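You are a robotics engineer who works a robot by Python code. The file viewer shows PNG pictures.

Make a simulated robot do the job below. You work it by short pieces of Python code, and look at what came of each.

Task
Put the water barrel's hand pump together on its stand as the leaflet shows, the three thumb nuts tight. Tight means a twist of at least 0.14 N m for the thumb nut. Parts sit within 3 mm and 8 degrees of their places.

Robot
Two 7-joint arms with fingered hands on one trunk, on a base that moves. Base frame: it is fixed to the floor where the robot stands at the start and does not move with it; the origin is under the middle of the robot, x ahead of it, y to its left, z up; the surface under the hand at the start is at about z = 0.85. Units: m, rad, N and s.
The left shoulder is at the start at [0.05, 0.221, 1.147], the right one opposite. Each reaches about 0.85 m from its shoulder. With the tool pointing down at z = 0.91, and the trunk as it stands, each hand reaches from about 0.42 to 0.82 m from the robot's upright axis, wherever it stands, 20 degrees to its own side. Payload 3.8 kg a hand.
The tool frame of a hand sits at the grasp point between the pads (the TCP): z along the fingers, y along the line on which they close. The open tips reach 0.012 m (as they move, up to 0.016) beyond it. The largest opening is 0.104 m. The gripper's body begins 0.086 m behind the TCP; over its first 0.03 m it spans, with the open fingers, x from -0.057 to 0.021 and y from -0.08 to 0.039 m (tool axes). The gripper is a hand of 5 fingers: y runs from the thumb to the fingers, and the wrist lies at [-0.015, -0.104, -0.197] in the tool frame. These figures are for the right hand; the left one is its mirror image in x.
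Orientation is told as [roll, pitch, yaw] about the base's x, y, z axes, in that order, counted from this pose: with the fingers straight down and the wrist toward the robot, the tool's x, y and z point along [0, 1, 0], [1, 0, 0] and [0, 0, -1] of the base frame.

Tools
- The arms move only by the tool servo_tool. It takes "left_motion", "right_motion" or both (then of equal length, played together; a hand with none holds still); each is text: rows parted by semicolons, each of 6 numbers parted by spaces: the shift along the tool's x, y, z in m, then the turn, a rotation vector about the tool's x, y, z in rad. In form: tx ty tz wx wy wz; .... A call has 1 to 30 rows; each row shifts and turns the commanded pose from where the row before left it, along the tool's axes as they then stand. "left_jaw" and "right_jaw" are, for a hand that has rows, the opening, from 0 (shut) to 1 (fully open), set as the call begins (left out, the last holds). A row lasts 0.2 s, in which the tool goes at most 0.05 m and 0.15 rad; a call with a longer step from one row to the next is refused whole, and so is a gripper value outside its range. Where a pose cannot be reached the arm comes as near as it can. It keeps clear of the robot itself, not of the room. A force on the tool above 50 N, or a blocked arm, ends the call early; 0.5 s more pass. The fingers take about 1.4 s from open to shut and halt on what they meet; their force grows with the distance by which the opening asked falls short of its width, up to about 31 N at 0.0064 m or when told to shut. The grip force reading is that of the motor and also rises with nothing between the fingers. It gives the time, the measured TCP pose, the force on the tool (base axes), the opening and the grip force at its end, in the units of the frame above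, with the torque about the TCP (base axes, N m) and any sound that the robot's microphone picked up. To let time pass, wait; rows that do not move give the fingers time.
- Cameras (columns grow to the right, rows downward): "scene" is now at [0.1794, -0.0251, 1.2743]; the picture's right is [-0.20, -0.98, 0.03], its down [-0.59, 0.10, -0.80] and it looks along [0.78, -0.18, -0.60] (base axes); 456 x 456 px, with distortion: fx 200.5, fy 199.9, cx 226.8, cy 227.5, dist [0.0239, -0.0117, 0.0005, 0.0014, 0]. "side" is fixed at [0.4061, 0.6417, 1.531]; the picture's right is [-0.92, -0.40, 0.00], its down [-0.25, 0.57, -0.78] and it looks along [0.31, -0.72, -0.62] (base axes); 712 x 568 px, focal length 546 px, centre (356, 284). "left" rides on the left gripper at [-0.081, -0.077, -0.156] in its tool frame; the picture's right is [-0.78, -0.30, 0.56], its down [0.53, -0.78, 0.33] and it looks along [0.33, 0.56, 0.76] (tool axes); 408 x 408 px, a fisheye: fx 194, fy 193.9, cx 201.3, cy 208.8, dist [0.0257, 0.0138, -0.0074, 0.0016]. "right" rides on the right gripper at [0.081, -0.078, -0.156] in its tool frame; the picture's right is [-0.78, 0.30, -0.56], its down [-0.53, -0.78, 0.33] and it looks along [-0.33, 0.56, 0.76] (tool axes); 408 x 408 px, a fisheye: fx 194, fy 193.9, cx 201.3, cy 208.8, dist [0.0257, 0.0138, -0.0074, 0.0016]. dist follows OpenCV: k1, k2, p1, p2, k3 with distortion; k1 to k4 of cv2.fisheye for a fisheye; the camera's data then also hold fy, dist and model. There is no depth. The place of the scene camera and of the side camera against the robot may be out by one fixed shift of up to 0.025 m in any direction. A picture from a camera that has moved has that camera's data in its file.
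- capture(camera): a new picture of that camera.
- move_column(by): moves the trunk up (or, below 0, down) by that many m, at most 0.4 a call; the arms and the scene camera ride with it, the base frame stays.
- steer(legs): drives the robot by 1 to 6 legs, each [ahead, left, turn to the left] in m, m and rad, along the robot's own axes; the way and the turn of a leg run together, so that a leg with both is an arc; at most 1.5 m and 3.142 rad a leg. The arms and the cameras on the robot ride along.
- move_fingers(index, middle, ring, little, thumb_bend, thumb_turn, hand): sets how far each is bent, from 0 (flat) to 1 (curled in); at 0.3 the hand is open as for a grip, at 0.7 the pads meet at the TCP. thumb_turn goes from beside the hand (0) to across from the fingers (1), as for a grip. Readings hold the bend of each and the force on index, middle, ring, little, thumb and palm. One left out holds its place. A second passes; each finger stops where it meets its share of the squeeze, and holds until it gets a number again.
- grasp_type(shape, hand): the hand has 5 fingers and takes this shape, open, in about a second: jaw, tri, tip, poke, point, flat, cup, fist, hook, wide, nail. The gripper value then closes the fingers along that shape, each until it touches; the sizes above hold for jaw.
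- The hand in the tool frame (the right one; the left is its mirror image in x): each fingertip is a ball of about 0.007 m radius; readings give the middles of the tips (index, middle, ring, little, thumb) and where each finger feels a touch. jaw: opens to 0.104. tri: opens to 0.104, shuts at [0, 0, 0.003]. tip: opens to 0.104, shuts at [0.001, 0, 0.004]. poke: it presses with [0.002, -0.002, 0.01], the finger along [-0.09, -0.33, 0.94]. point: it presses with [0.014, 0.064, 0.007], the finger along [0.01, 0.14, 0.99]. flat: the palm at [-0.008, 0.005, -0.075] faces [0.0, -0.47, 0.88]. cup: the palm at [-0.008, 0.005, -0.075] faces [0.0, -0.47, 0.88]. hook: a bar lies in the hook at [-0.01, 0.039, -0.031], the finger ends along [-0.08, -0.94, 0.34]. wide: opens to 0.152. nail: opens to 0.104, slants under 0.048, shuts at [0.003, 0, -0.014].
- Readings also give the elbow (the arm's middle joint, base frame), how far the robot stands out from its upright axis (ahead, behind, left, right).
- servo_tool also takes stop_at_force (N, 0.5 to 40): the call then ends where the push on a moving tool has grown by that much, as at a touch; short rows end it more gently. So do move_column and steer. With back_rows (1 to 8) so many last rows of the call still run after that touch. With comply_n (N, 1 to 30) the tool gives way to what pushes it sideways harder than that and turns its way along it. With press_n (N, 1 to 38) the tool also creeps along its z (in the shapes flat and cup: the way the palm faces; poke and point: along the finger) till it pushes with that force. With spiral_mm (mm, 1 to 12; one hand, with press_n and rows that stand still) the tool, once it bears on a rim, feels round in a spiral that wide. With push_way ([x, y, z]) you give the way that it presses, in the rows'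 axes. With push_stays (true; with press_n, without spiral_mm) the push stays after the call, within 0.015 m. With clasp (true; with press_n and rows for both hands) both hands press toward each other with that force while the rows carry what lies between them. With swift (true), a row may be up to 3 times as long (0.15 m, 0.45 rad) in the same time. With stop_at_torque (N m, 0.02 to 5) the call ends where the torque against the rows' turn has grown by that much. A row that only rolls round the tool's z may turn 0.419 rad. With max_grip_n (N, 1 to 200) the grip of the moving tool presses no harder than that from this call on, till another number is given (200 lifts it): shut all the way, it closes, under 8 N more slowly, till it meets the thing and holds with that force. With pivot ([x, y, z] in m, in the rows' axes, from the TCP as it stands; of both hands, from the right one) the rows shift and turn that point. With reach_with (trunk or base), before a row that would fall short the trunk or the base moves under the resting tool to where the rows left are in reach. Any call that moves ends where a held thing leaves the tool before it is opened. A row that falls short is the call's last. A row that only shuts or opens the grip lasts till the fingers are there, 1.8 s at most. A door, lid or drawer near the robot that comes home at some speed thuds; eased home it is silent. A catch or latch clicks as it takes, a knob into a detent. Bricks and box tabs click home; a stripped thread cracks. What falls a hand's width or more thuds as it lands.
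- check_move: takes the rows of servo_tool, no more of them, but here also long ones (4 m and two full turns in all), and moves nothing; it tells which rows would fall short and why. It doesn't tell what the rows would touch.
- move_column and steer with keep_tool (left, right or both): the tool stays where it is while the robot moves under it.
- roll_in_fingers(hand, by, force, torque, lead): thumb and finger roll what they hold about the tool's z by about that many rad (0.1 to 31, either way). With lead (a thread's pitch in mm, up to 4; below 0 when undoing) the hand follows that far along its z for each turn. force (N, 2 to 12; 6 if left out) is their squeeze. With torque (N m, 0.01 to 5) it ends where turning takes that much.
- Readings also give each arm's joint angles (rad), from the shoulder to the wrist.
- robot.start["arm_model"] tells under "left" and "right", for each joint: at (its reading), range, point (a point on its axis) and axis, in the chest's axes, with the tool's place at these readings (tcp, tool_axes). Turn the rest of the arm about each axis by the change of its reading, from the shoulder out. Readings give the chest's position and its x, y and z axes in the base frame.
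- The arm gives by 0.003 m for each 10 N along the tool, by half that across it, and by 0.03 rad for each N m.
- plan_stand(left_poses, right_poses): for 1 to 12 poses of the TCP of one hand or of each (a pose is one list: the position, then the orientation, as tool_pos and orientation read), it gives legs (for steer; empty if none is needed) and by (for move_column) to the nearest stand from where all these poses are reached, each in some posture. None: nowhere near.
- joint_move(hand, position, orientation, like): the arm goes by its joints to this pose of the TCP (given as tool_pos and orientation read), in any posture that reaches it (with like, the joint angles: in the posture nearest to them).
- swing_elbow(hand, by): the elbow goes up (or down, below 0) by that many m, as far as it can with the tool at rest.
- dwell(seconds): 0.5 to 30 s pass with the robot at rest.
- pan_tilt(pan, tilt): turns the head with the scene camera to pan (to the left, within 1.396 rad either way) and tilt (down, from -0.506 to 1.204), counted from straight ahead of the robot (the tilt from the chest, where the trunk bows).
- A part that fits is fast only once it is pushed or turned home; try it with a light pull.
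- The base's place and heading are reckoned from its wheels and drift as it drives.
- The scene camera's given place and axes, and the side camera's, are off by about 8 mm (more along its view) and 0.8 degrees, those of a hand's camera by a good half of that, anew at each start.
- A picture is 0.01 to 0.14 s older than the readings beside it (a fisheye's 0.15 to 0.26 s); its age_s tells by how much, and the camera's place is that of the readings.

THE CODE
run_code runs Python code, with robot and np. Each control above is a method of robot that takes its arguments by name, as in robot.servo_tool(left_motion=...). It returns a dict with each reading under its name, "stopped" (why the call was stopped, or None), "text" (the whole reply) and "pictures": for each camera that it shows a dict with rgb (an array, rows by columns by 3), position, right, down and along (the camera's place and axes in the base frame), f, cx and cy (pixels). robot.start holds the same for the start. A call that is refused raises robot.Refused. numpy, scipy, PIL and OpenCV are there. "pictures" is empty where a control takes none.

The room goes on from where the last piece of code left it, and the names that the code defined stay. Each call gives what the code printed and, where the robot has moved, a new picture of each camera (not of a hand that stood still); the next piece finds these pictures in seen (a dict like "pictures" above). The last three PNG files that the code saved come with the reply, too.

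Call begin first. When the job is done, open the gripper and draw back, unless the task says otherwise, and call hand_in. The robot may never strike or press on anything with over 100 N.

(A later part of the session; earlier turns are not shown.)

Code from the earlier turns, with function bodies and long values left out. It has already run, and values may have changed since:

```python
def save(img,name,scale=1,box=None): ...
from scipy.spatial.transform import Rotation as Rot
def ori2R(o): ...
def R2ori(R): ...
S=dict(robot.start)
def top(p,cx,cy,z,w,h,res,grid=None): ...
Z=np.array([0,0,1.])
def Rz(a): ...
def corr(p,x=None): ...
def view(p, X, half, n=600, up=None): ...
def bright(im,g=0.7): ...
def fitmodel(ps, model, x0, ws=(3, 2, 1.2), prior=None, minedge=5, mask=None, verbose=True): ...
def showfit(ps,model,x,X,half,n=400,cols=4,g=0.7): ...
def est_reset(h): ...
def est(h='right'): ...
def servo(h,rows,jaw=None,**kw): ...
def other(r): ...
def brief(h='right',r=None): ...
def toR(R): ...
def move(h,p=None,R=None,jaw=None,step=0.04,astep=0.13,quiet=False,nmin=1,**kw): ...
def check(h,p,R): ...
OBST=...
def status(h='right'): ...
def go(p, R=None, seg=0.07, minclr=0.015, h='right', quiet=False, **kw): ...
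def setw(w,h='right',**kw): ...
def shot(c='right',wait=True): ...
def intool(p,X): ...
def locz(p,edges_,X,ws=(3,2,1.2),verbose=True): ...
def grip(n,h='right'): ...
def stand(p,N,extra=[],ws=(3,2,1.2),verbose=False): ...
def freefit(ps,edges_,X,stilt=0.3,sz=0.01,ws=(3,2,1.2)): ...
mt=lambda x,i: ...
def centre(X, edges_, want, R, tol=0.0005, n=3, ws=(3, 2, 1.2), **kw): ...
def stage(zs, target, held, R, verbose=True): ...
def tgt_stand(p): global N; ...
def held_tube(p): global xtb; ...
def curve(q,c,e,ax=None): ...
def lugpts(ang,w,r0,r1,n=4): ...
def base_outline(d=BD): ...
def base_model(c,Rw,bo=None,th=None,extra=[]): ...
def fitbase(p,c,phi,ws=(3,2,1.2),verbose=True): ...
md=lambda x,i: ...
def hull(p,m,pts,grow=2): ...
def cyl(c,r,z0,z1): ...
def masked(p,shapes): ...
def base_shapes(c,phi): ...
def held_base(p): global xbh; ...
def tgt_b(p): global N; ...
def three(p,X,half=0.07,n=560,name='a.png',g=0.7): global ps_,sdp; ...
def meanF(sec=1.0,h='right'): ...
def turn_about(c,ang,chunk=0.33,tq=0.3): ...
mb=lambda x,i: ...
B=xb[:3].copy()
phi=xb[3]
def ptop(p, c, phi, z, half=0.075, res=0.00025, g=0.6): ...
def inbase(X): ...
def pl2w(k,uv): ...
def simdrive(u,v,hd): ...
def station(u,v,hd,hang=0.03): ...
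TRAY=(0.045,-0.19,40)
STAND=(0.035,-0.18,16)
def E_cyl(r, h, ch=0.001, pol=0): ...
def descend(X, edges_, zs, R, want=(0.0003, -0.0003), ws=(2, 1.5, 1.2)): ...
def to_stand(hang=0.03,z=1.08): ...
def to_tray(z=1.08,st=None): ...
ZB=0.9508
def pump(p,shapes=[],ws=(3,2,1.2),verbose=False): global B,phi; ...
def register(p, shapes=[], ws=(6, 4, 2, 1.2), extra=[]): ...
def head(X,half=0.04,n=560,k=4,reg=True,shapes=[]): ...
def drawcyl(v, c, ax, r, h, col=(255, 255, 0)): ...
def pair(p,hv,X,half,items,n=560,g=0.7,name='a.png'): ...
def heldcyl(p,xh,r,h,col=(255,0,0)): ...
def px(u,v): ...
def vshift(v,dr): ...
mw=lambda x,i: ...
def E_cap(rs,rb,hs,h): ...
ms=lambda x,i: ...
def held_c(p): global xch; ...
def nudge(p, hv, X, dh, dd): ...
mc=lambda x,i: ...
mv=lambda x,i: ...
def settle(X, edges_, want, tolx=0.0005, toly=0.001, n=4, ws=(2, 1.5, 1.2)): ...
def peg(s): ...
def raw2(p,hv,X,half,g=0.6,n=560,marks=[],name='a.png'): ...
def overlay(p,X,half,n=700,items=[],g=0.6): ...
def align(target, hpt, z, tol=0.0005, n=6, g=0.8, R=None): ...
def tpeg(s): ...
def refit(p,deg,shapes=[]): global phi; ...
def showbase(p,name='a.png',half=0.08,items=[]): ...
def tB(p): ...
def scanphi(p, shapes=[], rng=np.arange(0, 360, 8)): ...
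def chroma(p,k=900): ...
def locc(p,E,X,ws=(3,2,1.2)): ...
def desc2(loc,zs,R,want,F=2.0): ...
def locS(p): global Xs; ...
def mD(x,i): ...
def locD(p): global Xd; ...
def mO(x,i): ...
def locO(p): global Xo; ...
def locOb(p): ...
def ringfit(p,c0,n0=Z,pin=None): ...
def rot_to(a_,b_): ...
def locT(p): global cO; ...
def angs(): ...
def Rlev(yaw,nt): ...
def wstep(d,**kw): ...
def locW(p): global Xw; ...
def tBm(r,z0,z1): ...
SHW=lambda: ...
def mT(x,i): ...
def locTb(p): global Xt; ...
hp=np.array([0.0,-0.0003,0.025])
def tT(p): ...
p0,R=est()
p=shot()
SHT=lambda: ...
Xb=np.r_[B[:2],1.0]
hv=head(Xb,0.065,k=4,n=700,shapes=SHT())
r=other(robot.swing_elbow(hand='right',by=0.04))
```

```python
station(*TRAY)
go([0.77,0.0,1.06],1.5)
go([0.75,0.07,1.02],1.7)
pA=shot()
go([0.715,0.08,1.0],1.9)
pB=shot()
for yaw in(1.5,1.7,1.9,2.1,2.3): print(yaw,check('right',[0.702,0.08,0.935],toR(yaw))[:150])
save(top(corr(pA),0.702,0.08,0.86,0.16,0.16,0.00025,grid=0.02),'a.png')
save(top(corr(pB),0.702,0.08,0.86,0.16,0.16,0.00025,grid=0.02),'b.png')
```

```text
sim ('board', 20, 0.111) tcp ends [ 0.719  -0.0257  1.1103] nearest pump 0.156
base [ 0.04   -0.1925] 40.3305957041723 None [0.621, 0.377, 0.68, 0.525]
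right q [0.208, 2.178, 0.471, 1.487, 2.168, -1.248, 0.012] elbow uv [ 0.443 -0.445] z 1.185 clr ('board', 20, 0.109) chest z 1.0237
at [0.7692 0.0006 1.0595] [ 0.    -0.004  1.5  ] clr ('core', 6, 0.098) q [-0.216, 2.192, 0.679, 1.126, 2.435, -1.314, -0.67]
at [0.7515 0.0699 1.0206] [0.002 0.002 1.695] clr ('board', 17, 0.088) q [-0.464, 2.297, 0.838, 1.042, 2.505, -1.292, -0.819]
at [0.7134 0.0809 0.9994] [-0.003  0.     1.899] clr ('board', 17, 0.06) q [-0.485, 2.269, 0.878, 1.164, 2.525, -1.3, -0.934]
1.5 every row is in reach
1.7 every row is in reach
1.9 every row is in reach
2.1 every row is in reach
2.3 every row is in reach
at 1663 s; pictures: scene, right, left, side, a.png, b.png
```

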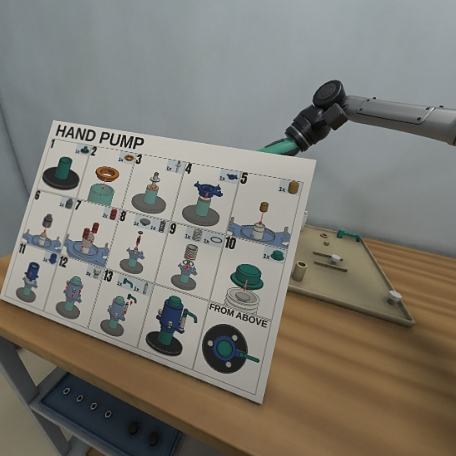

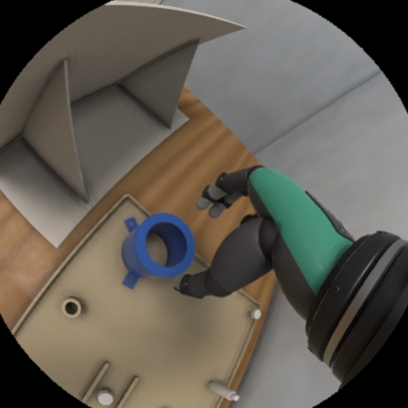

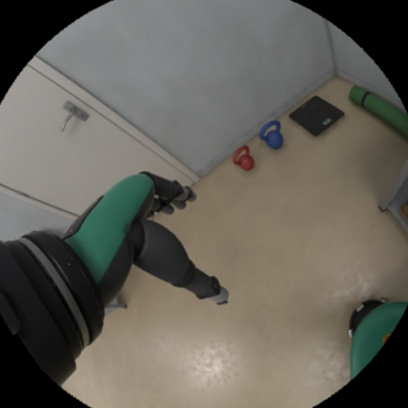

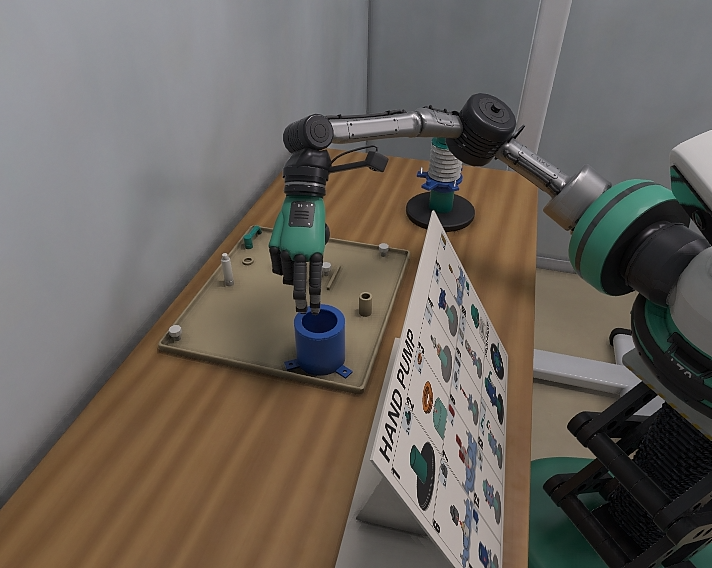

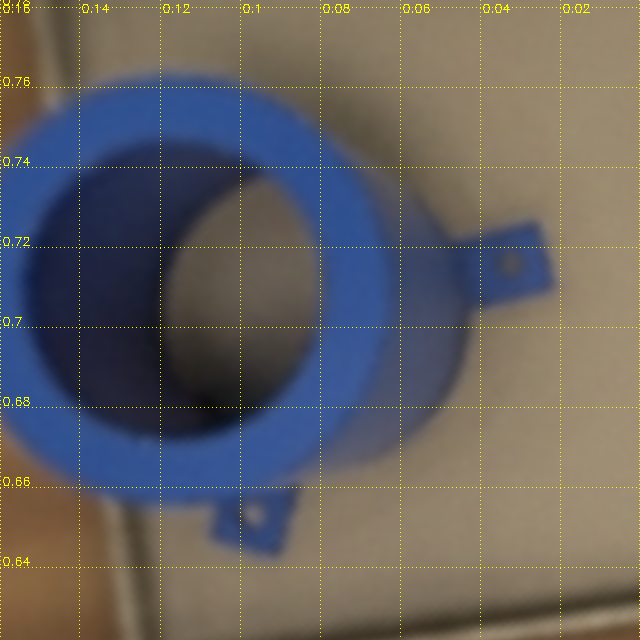

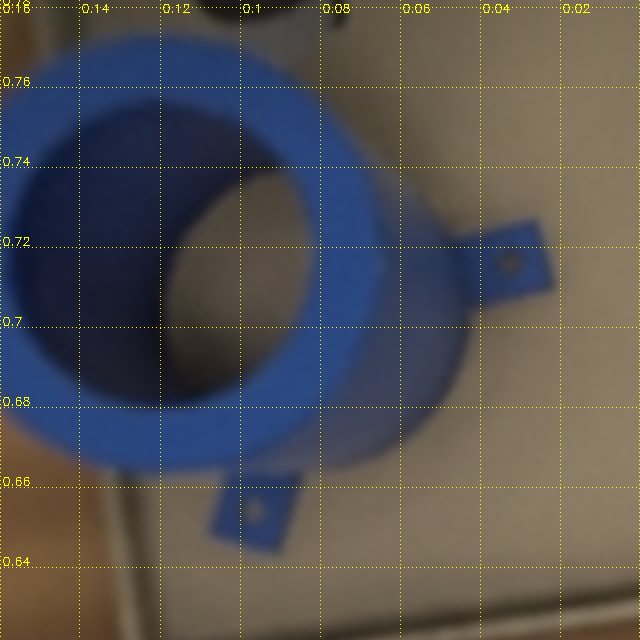

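```python
HD=dict(ro=0.0397,ri=0.0275,H=0.0866,th=0.003,w=0.0085,r1=0.061,rh=0.0514,hr=0.0028)
def hidden(X,cam,c,ax,r,z0,z1):
    # is X hidden from cam by the cylinder (centre c, axis ax, from z0 to z1 along ax)?
    t=np.linspace(0.004,0.6,120)[None,:,None]; P=X[:,None,:]+(cam-X)[:,None,:]*t-c
    z=P@ax; rr=np.linalg.norm(P-z[...,None]*ax,axis=2)
    return ((rr<r)&(z>z0)&(z<z1)).any(1)
def house_model(c,Rw,cam,D=None,vis=None):
    D=D or HD; H=D['H']; zt=-H+D['th']; P=[];N=[];T=[]
    for k in range(3):
        Rk=Rz(k*2*np.pi/3)
        for s in(1,-1):
            for x_ in(0.045,0.049,0.053,0.057): P.append(Rk@[x_,s*D['w'],zt]); N.append(Rk@[0,s,0]); T.append(1)
        for y_ in(-0.005,0,0.005): P.append(Rk@[D['r1'],y_,zt]); N.append(Rk@[1,0,0]); T.append(1)
    P=np.array(P)@Rw.T; N=np.array(N,float)@Rw.T; ax=Rw[:,2]
    if vis is None: vis=~hidden(c+P,cam,c,ax,D['ro']+0.002,-H,0)
    es=[('c',0,D['ro'],70,290,0,24),('c',0,D['ri'],-60,60,0,12),('c',0,D['ri'],100,260,0,12),('s',-H+0.01,-0.005,D['ro'],1,0,8),('s',-H+0.01,-0.005,D['ro'],-1,0,8),('c',-H,D['ro'],-60,60,0,12),('o',P[vis],N[vis],D['th'],None,0)]
    return (c,ax,es),vis
c0=np.array([0.7035,0.082,0.9436]); psiH=np.radians(283.9)
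cams=[np.array(corr(q)['position']) for q in(pA,pB)]
VIS=[house_model(c0,Rz(psiH),cm)[1] for cm in cams]
def mH(x,i):
    D=dict(HD,ro=x[4],ri=x[5],H=x[2]-0.857,w=x[6],r1=x[7])
    return [house_model(x[:3],Rz(x[3]),cams[i],D,VIS[i])[0]]
x=fitmodel([pA,pB],mH,np.r_[c0,psiH,0.0397,0.0275,0.0085,0.061],ws=(3,2,1.2)); xH=x.copy(); print(np.degrees(x[3]))
save(showfit([pA,pB],mH,x,np.r_[x[:2],0.9],0.08,700),'a.png')
```

```text
fit [0.7039 0.0825 0.9404 4.9562 0.04   0.0276 0.0088 0.0608] n 187 med 0.17
283.97048011292105
at 1663 s; pictures: a.png
```

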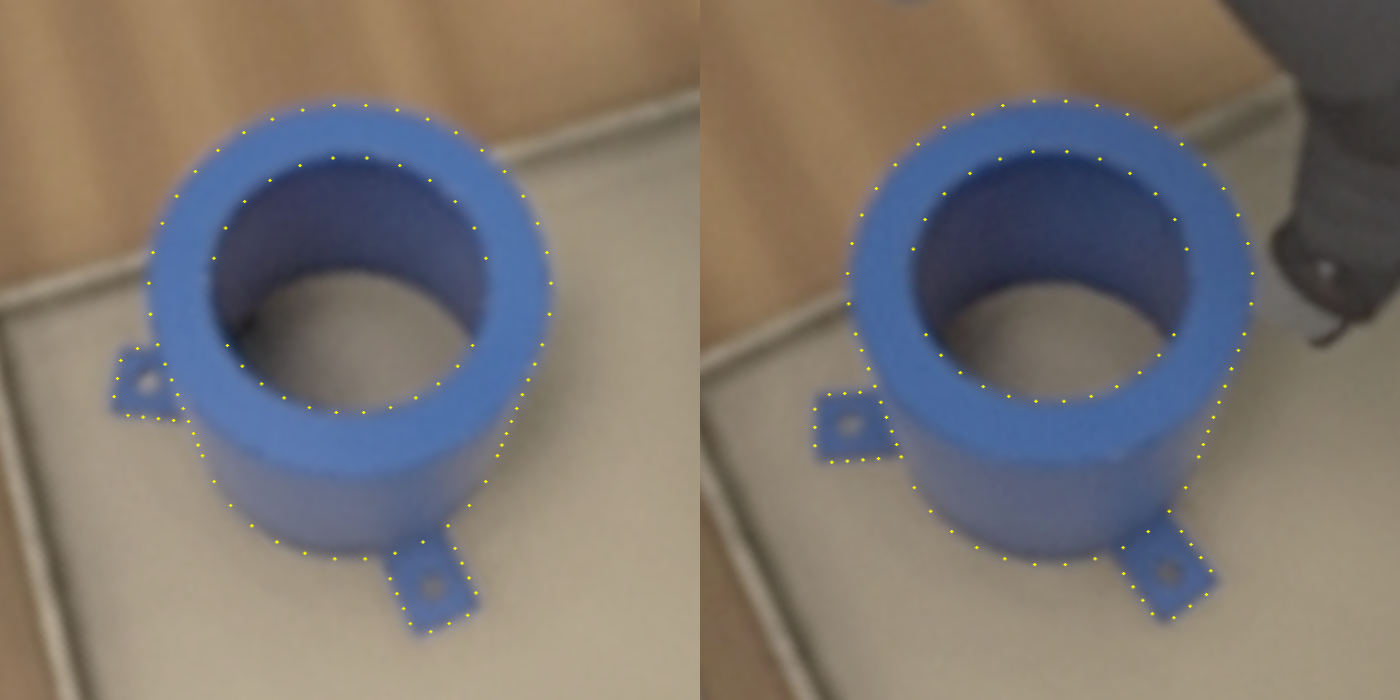

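```python
HD.update(ro=0.04,ri=0.0276,H=0.0834,w=0.0088,r1=0.0608); Xh=xH[:3].copy(); psiH=xH[3]
def locH(p):
    global Xh,psiH
    cam=np.array(corr(p)['position']); vis=house_model(Xh,Rz(psiH),cam)[1]
    m=lambda x,i:[house_model(np.r_[x[:2],Xh[2]],Rz(x[2]),cam,None,vis)[0]]
    x=fitmodel([p],m,np.r_[Xh[:2],psiH],verbose=False); Xh=np.r_[x[:2],Xh[2]]; psiH=x[2]; return Xh
setw(0.096); R=toR(1.75)
go(np.r_[Xh[:2],0.98],R)
X,p=desc2(locH,[0.96,0.945,0.932],R,[-0.0003,-0.0008]); print(Xh,np.degrees(psiH)); status()
three(p,Xh-[0,0,0.02],0.085)
```

```text
at [0.7031 0.082  0.9801] [ 0.    -0.007  1.761] clr ('board', 17, 0.034) q [-0.419, 2.197, 0.815, 1.34, 2.445, -1.15, -0.752]
  z 0.9802 off mm [-1.   1.8]
  z 0.9601 off mm [1.8 0.9]
  z 0.9447 off mm [-1.6  0.1]
  z 0.9318 off mm [-0.5  0.9]
[0.7044 0.0831 0.9404] 283.93058085021795
right q [-0.471, 2.159, 0.785, 1.414, 2.409, -1.047, -0.754] elbow uv [ 0.516 -0.381] z 1.124 clr ('board', 17, 0.043) chest z 1.0241
at 1671 s; pictures: scene, right, side, a.png
```

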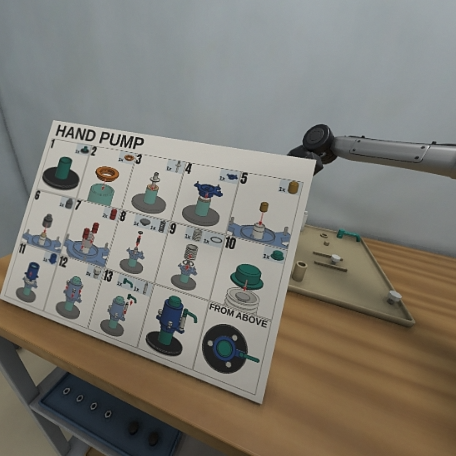

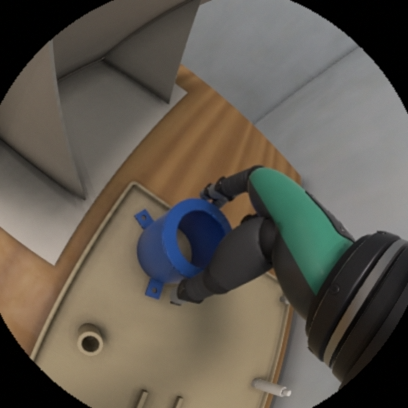

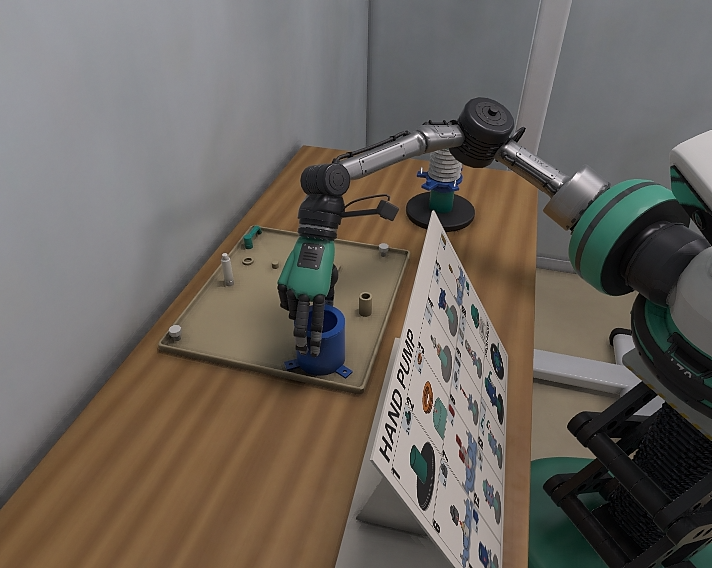

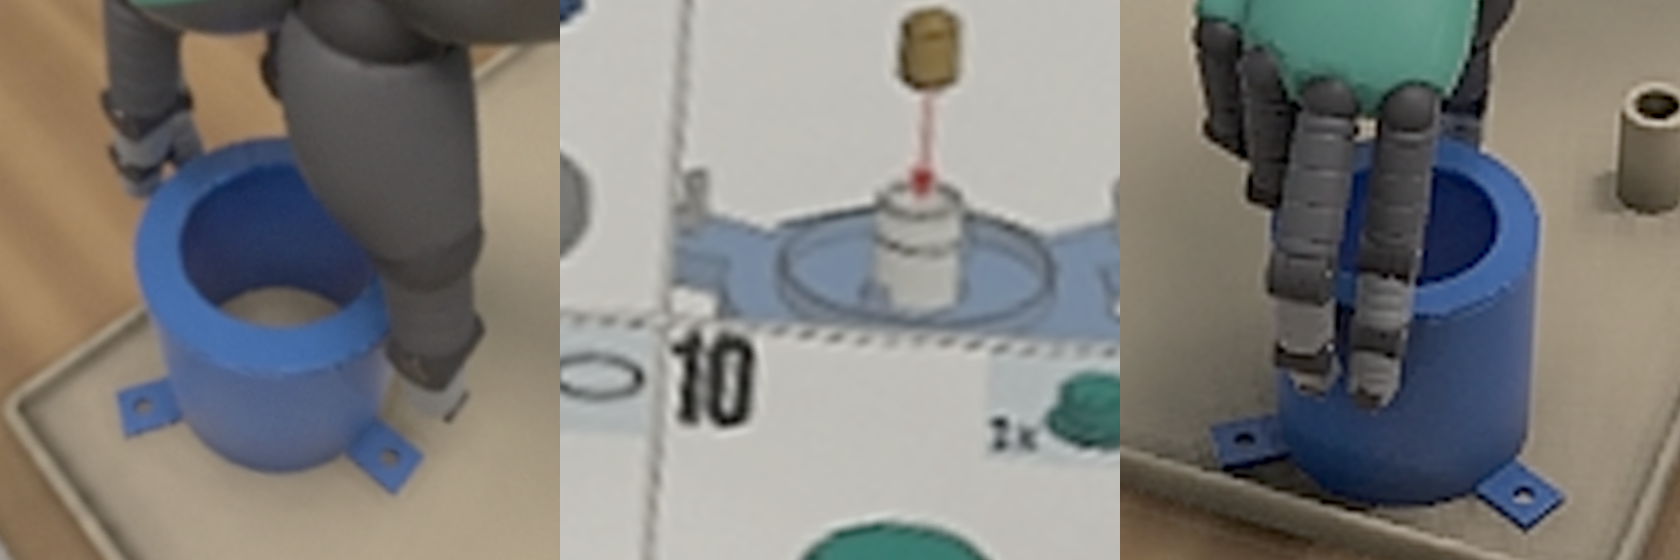

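```python
r=servo('right',[[-0.0002,0.0006,0,0,0,0]]); setw(0.086); grip(10)
p0,R=est(); r=move('right',p0+[0.001,0,0.025],R,step=0.005,stop_at_force=6); meanF(0.8)
go(p0+[0.03,-0.02,0.09],R)
def inH(p,x0):
    # housing pose in the tool: top centre, tilt about tool x and y, lug angle about its axis
    cam=np.array(corr(p)['position'])
    def pose(x): return p['tcp']+p['R']@x[:3], p['R']@Rot.from_rotvec([x[3],x[4],0]).as_matrix()@np.array([[0,1,0],[1,0,0],[0,0,-1.]])@Rz(x[5])
    vis=house_model(*pose(x0),cam)[1]
    m=lambda x,i:[house_model(*pose(x),cam,None,vis)[0]]
    x=fitmodel([p],m,x0,prior=lambda x:(x-x0)/np.array([0.005,0.005,0.0007,0.05,0.05,0.2])*0.5)
    return x,m,pose
p=shot(); xhh,m,pose=inH(p,np.array([-0.0003,-0.0008,-0.0086,0,0,psiH-1.75])); print(S['right_touch'])
c,Rw=pose(xhh); print(intool(p,c-Rw[:,2]*HD['H']),np.degrees(xhh[5]))
save(showfit([p],m,xhh,c-[0,0,0.04],0.08,700),'a.png')
```

```text
grip w 0.0772 [4.8, 4.1, 0.0, 0.1, 8.7, 0.0] F [-0.8, 0.1, -0.4] touch [[0.0078, 0.0379, 0.004], [-0.0083, 0.0365, 0.0038], None, None, [-0.0017, -0.0419, 0.0012]] tips [[0.0094, 0.0416, 0.0043], [-0.0099, 0.0415, 0.0037], [0.0005, -0.0465, 0.0042]]
right t=1676 pos [0.7045 0.0834 0.9567] ori [0.002 0.001 1.748] F [0.6, -0.6, -0.7] T [0.01, 0.02, 0.01] w 0.0772 grip 9.9 ff [4.7, 4.0, 0.1, 0.1, 8.8, 0.0]
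meanF [0.07, -0.15, -0.67] T [0.01, 0.03, 0.0] pos [0.7043, 0.0836, 0.9563]
at [0.7334 0.0641 1.0231] [0.002 0.001 1.749] clr ('board', 17, 0.053) q [-0.435, 2.255, 0.86, 1.121, 2.48, -1.307, -0.819]
fit [ 0.0001 -0.0016 -0.0086 -0.0059 -0.0141  3.2152] n 65 med 0.11
[[0.0072, 0.0384, 0.0044], [-0.0079, 0.0376, 0.0046], None, None, [-0.0013, -0.0421, 0.0012]]
[-0.0011 -0.0011  0.0748] 184.21514679838722
at 1679 s; pictures: scene, right, side, a.png
```

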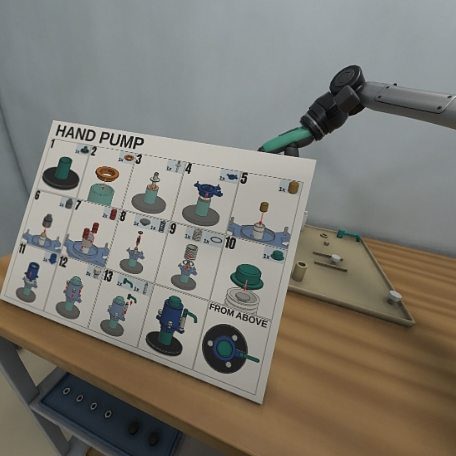

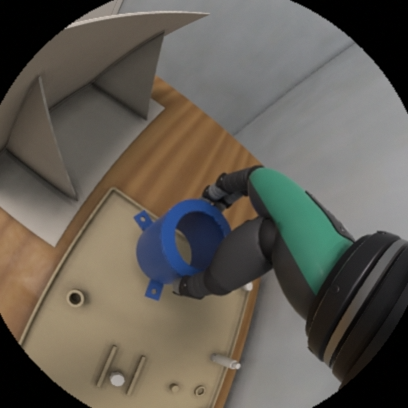

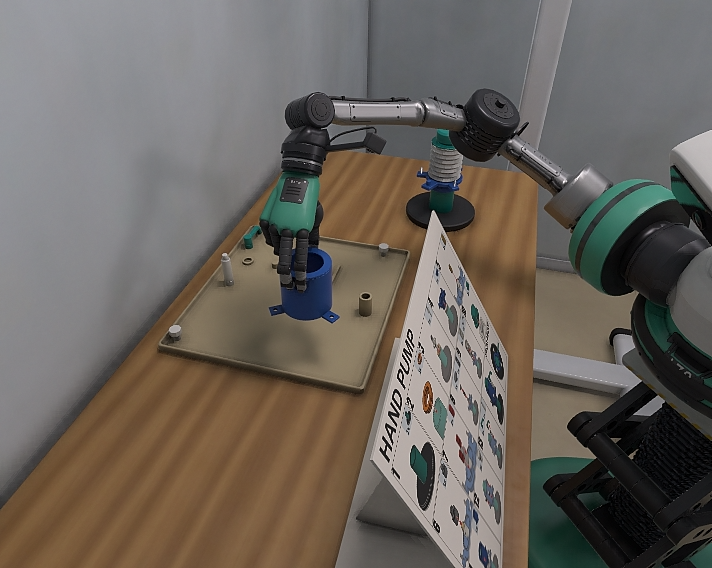

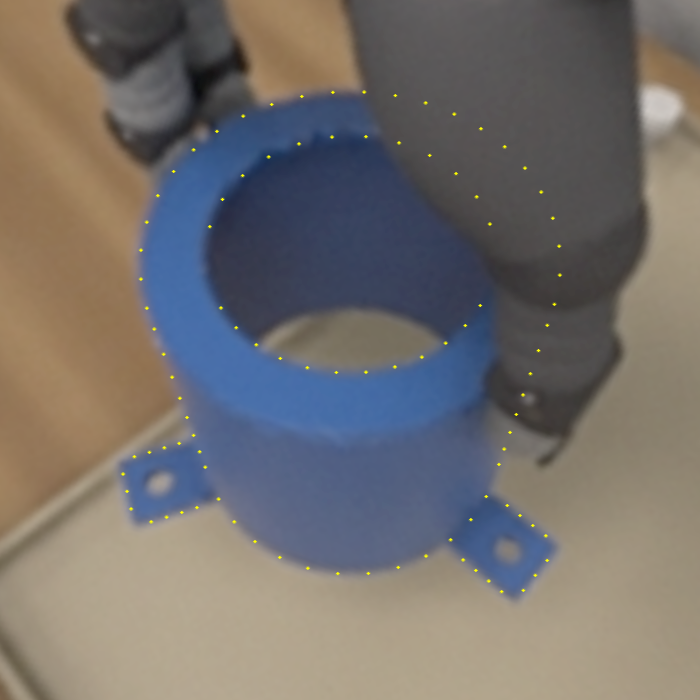

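```python
OBST.pop('housing',None)
go([0.76,0.0,1.08],1.4); go([0.74,-0.04,1.158],1.0); status()
print(simdrive(*STAND))
station(*STAND,hang=0.076)
go([0.69,-0.37,1.158],1.2)
p=shot(); pump(p,SHT(),ws=(5,3,2,1.2),verbose=True); print(B,np.degrees(phi))
E_B=[('c',0,0.0357,-120,120,0,24)]
Xbt,m=locz(chroma(p,400),E_B,np.r_[B[:2],1.030]); print(Xbt-B)
save(overlay(p,np.r_[B[:2],0.99],0.09,700,[(np.r_[Xbt[:2],1.030],Z,0.0357,0.001,(255,0,0))]),'a.png')
```

```text
Traceback (most recent call last):
  File "code27", line 47, in move
    r=servo(h,rows[i:i+30],jaw,**kw)
  File "code27", line 26, in servo
    else: est_read(h)
          ~~~~~~~~^^^
  File "code27", line 13, in est_read
    p,R=pose(h)
        ~~~~^^^
  File "code178", line 7, in pose
    def pose(x): return p['tcp']+p['R']@x[:3], p['R']@Rot.from_rotvec([x[3],x[4],0]).as_matrix()@np.array([[0,1,0],[1,0,0],[0,0,-1.]])@Rz(x[5])
                                 ~~~~~~^~~~~~
numpy._core._exceptions._UFuncNoLoopError: ufunc 'matmul' did not contain a loop with signature matching types (dtype('float64'), dtype('<U3')) -> None
at 1680 s; pictures: scene, right, side
```

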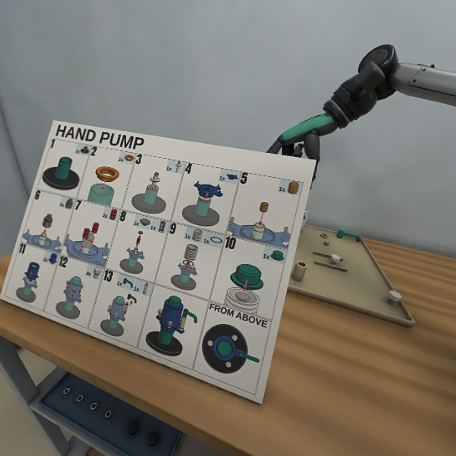

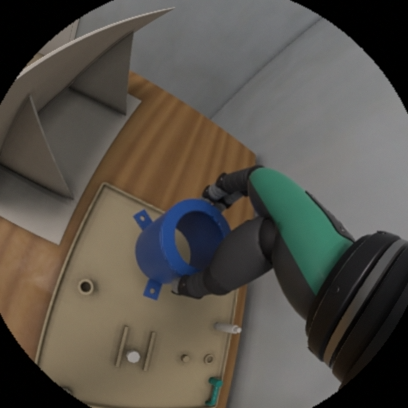

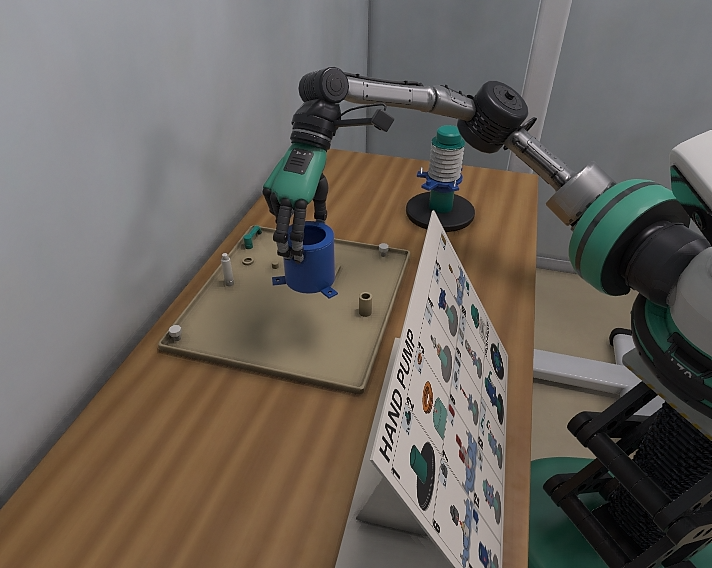

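```python
def pose(h='right'): return np.array(S[h+'_tool_pos'],float),ori2R(S[h+'_orientation'])
est_reset('right'); print(est()[0],R2ori(est()[1]),S['right_tool_pos'],S['right_orientation'])
go([0.76,0.0,1.08],1.4); go([0.74,-0.04,1.158],1.0); status()
print(simdrive(*STAND))
station(*STAND,hang=0.076)
go([0.69,-0.37,1.158],1.2)
p=shot(); pump(p,SHT(),ws=(5,3,2,1.2),verbose=True); print(B,np.degrees(phi))
E_B=[('c',0,0.0357,-120,120,0,24)]
Xbt,m=locz(chroma(p,400),E_B,np.r_[B[:2],1.030]); print(Xbt-B)
save(overlay(p,np.r_[B[:2],0.99],0.09,700,[(np.r_[Xbt[:2],1.030],Z,0.0357,0.001,(255,0,0))]),'a.png')
```

```text
[0.7469 0.0318 1.0498] [ 0.003 -0.002  1.578] [0.7469, 0.0318, 1.0498] [0.003, -0.002, 1.578]
at [0.7593 0.0018 1.0791] [0.002 0.004 1.4  ] clr ('core', 6, 0.096) q [-0.194, 2.171, 0.754, 1.175, 2.313, -1.33, -0.494]
at [ 0.7408 -0.0415  1.1573] [ 0.001 -0.002  1.003] clr ('core', 6, 0.103) q [0.087, 2.199, 0.66, 1.255, 2.133, -1.412, -0.042]
right q [0.087, 2.199, 0.66, 1.255, 2.133, -1.412, -0.042] elbow uv [ 0.454 -0.426] z 1.188 clr ('core', 6, 0.117) chest z 1.0241
(('core', 6, 0.117), array([ 0.7333, -0.3191,  1.1577]), np.float64(0.15272562647706323))
sim ('core', 6, 0.117) tcp ends [ 0.7333 -0.3191  1.1577] nearest pump 0.153
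base [ 0.0368 -0.1801] 14.948565379876834 None [0.62, 0.352, 0.68, 0.513]
right q [0.087, 2.199, 0.661, 1.253, 2.135, -1.414, -0.044] elbow uv [ 0.309 -0.567] z 1.188 clr ('core', 9, 0.188) chest z 1.0238
at [ 0.6901 -0.3709  1.1573] [-0.007 -0.009  1.203] clr ('core', 9, 0.171) q [0.002, 2.1, 0.805, 1.08, 2.365, -1.7, -0.717]
fit [ 0.6577 -0.4536  1.2339] n 34 med 0.24
[ 0.6577 -0.4536  0.9508] 70.69774683182106
fit [ 0.6583 -0.4556] n 24 med 0.19
[ 0.0007 -0.002   0.0792]
at 1688 s; pictures: scene, right, left, side, a.png
```

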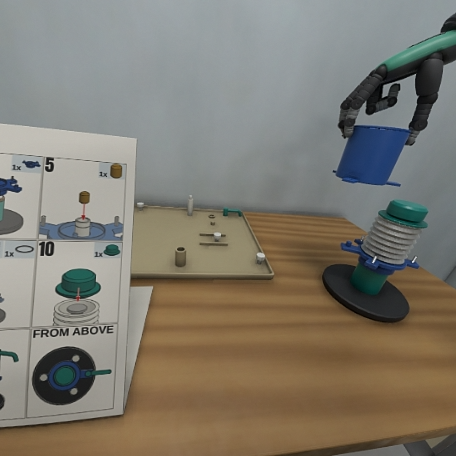

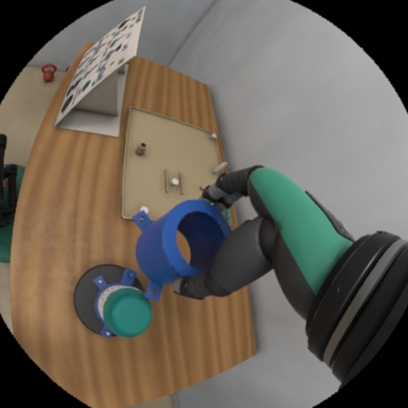

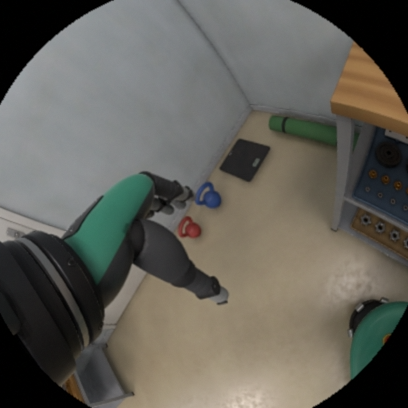

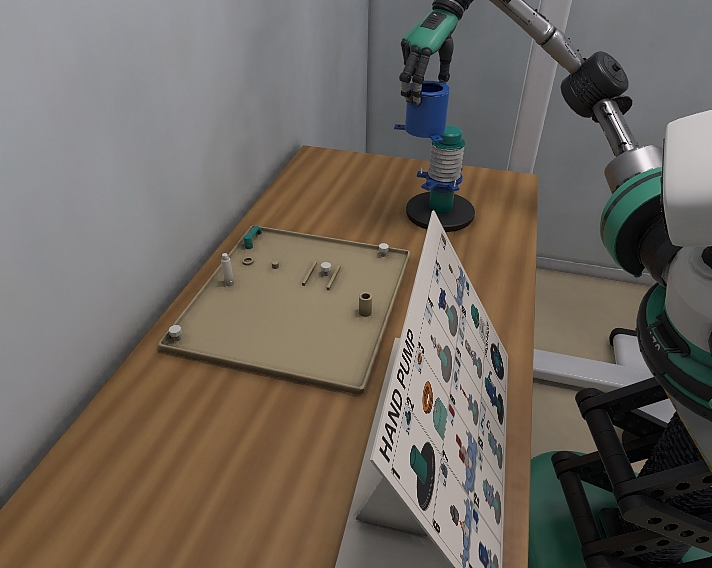

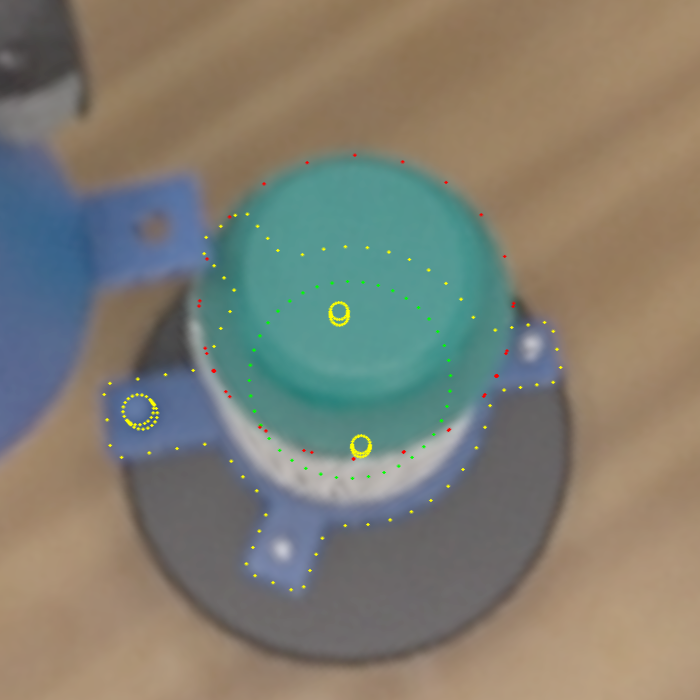

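```python
phi=np.radians(71.4)
xhh,m,hpose=inH(p,xhh); c,Rw=hpose(xhh); hb=intool(p,c-Rw[:,2]*HD['H']); nH=p['R'].T@Rw[:,2]; print(hb,nH,np.degrees(xhh[5]))
yawH=phi+np.pi-xhh[5]; R=Rlev(yawH,nH); print(yawH)
off=np.array([0.0005,-0.0015,0])
go(np.r_[(B+off-R@hb)[:2],1.155],R)
def HSH(p):
    c=p['tcp']+p['R']@hb; sh=[cyl(c,0.041,0,0.085)]
    for k in range(3):
        Rr=Rz(R2ori(p['R'])[2]+xhh[5]+k*2*np.pi/3); sh.append(np.array([c+Rr@[x_,y_,z_] for x_ in(0.03,0.061) for y_ in(-0.009,0.009) for z_ in(0,0.003)]))
    return sh
def tH(p):
    pump(p,SHT()+HSH(p)); print('   B',B[:2],round(np.degrees(phi),1)); return B+off
p,e=stage([1.135,1.116],tH,lambda p:hb,R)
Xb=np.r_[B[:2],1.0]
hv=head(Xb,0.07,k=4,n=700,shapes=SHT())
raw2(p,hv,Xb,0.07,g=0.7,n=700)
```

```text
fit [-0.0009 -0.0016 -0.0087  0.0029  0.0087  3.2271] n 64 med 0.15
[-0.0002 -0.0019  0.0746] [-0.0087  0.0029 -1.    ] 184.89934500744891
1.1606553843528222
at [ 0.6585 -0.453   1.1554] [-0.007 -0.001  1.162] clr ('pole', 11, 0.149) q [0.18, 1.955, 0.771, 1.087, 2.231, -1.854, -0.744]
   B [ 0.6588 -0.4541] 70.3
  z 1.1554 err mm [ 0.7 -1. ] tool [-1.  -0.6]
   B [ 0.6583 -0.4533] 70.6
  z 1.1351 err mm [-0.3  2. ] tool [1.1 1.7]
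   B [ 0.6586 -0.4539] 70.4
  z 1.1161 err mm [ 0.4 -0.4] tool [-0.5 -0.2]
at 1700 s; pictures: scene, right, side, a.png
```

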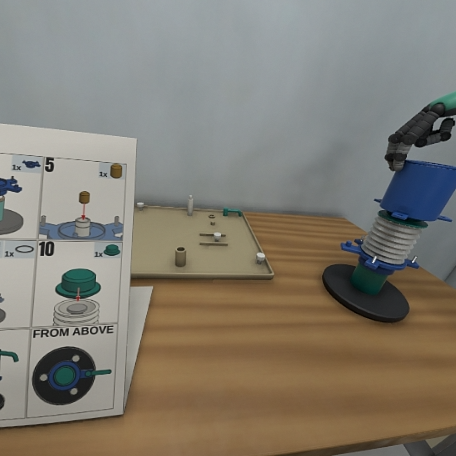

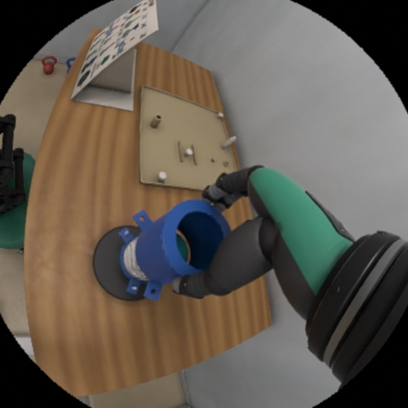

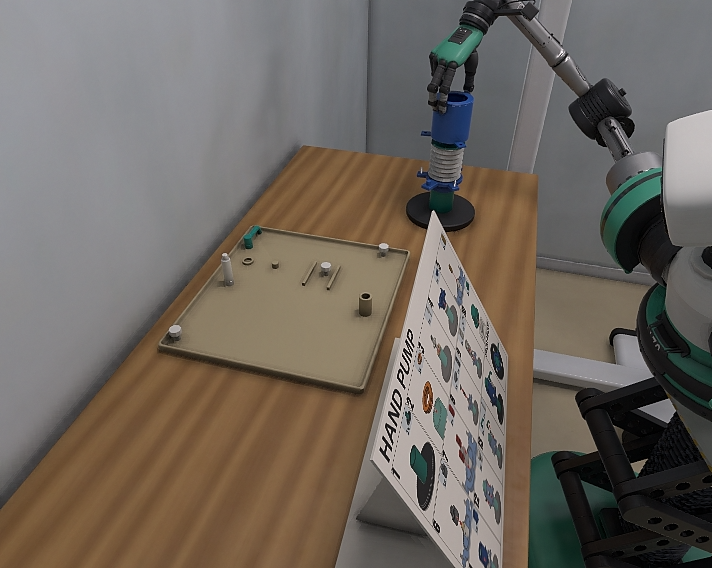

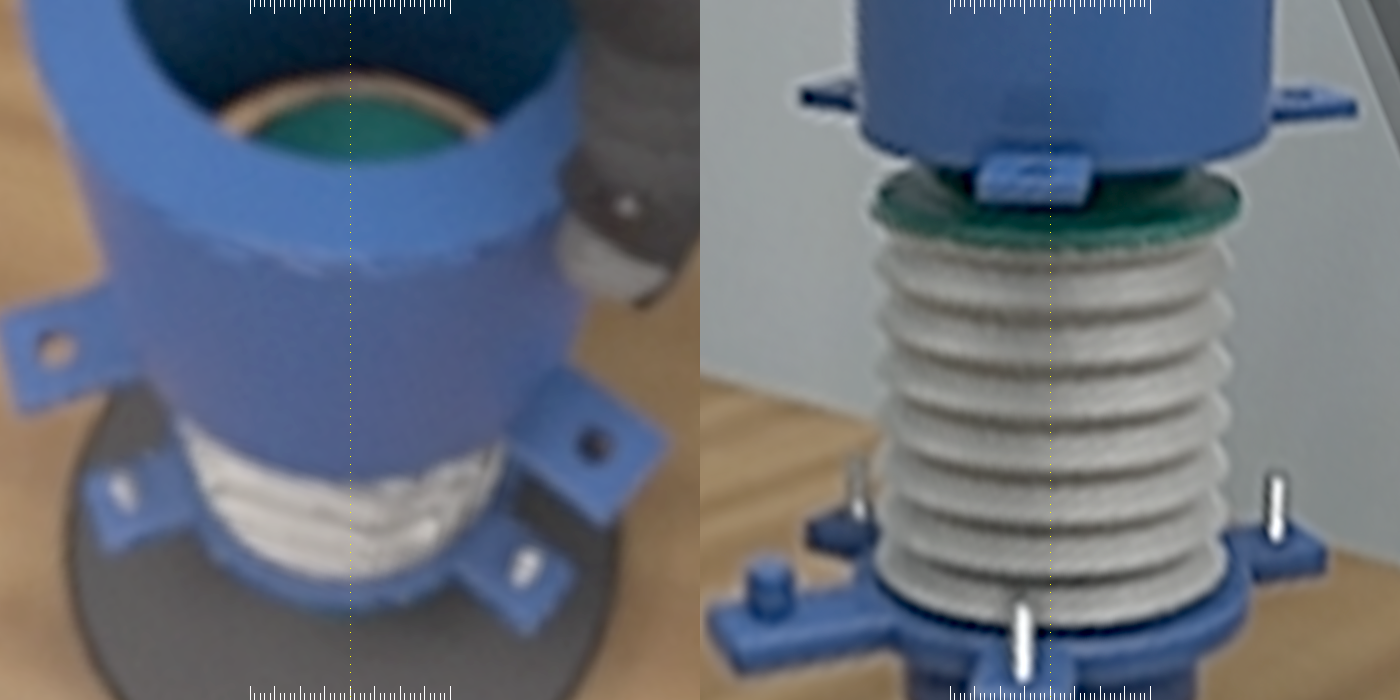

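```python
wstep([[0.0009,0.0004,-0.002],[0.0009,0.0004,-0.002]],stop_at_force=2)
p=shot(); hv=head(Xb,0.07,k=2,n=700,shapes=SHT()); raw2(p,hv,Xb,0.07,g=0.7,n=700,name='b.png')
r=wstep([[0,0,-0.001]]*16,stop_at_force=1.5); brief()
p=shot(); tH(p); print(np.round((intool(p,B)-hb)*1000,1))
hv=head(Xb,0.07,k=3,n=700,shapes=SHT()); raw2(p,hv,Xb,0.07,g=0.7,n=700)
```

```text
right t=1708 pos [ 0.6603 -0.4524  1.0957] ori [-0.008 -0.     1.162] F [-0.1, 0.7, -1.5] T [0.01, 0.0, -0.01] w 0.0758 grip 10.1 ff [4.3, 3.7, 0.0, 0.1, 7.8, 0.1]
   B [ 0.6582 -0.4529] 70.7
[ 2.9  0.5 70.2]
at 1714 s; pictures: scene, right, side, b.png, a.png
```

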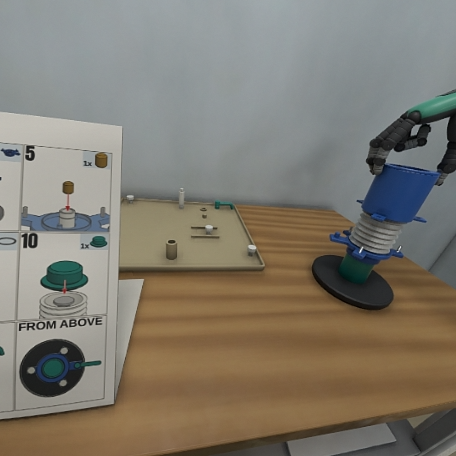

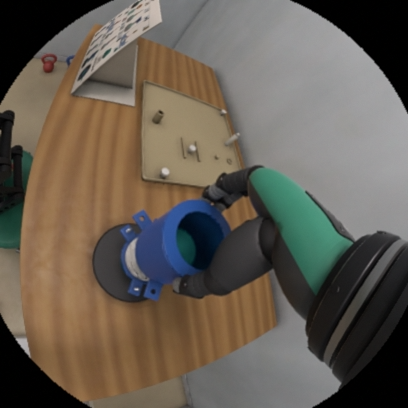

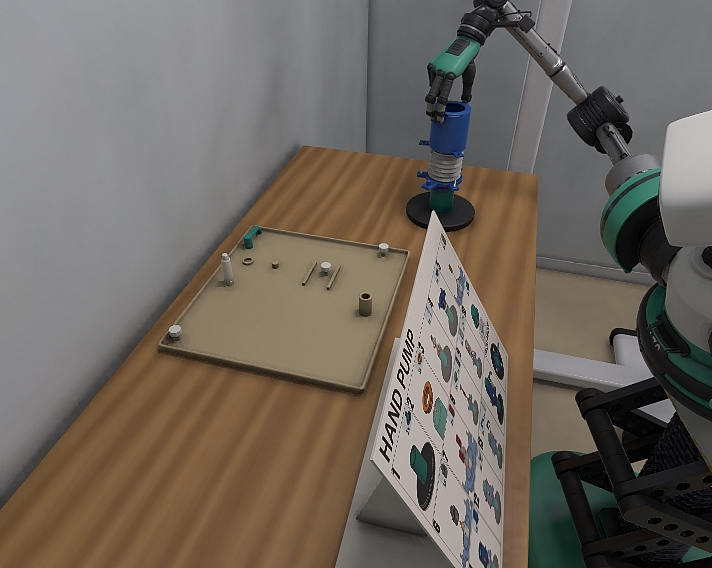

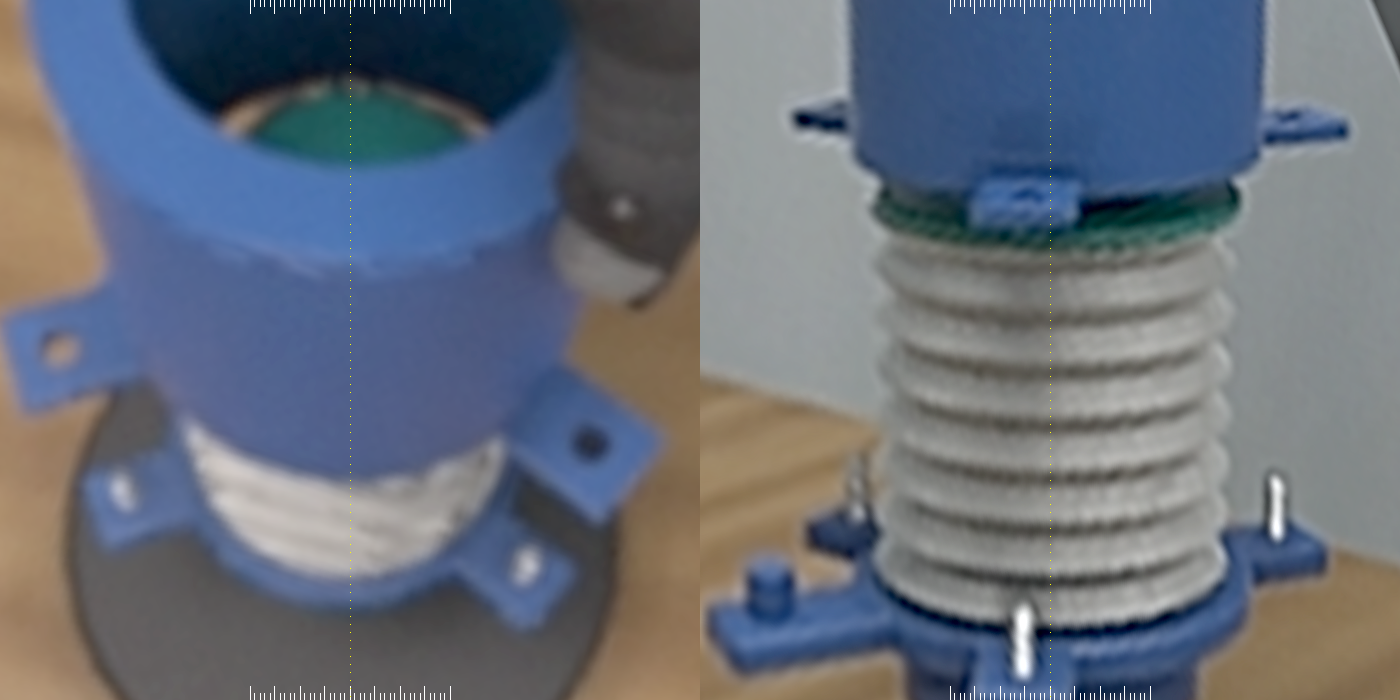

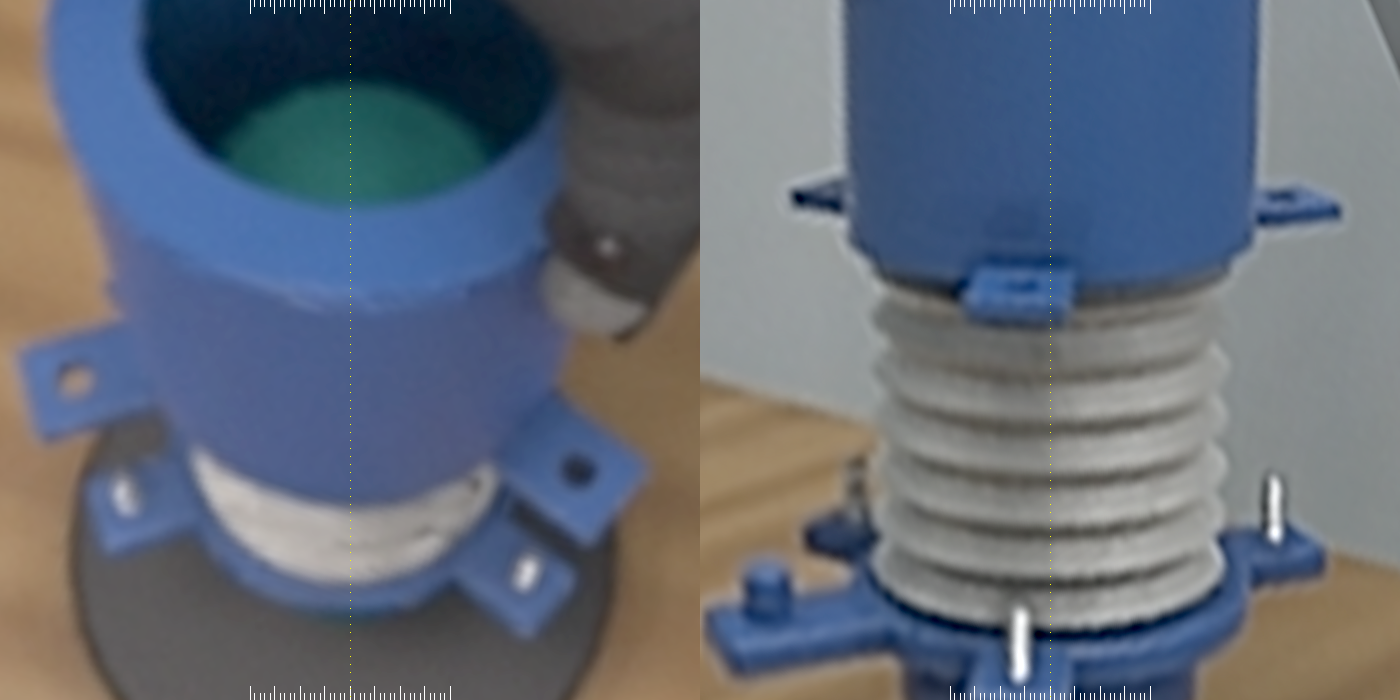

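```python
r=wstep([[-0.0019/12,0.0018/12,-0.002]]*12+[[0,0,-0.002]]*7,stop_at_force=2); brief(); meanF(0.6)
p=shot(); tH(p); print(np.round((intool(p,B)-hb)*1000,1))
Xb=np.r_[B[:2],0.97]
hv=head(Xb,0.07,k=4,n=700,shapes=SHT()+HSH(p)); raw2(p,hv,Xb,0.07,g=0.7,n=700)
save(bright(view(p,np.r_[B[:2],1.05],0.06,600)['rgb']),'b.png')
```

```text
right t=1718 pos [ 0.6584 -0.4507  1.0578] ori [-0.008 -0.     1.162] F [-0.4, -0.7, 0.1] T [0.04, 0.02, -0.02] w 0.0758 grip 9.5 ff [4.1, 3.9, 0.0, 0.2, 7.8, 0.1]
meanF [0.48, -0.18, -0.78] T [-0.03, -0.03, 0.01] pos [0.6587, -0.451, 1.0579]
   B [ 0.6585 -0.4545] 69.3
[-0.6 -1.8 32.4]
at 1726 s; pictures: scene, right, side, a.png, b.png
```

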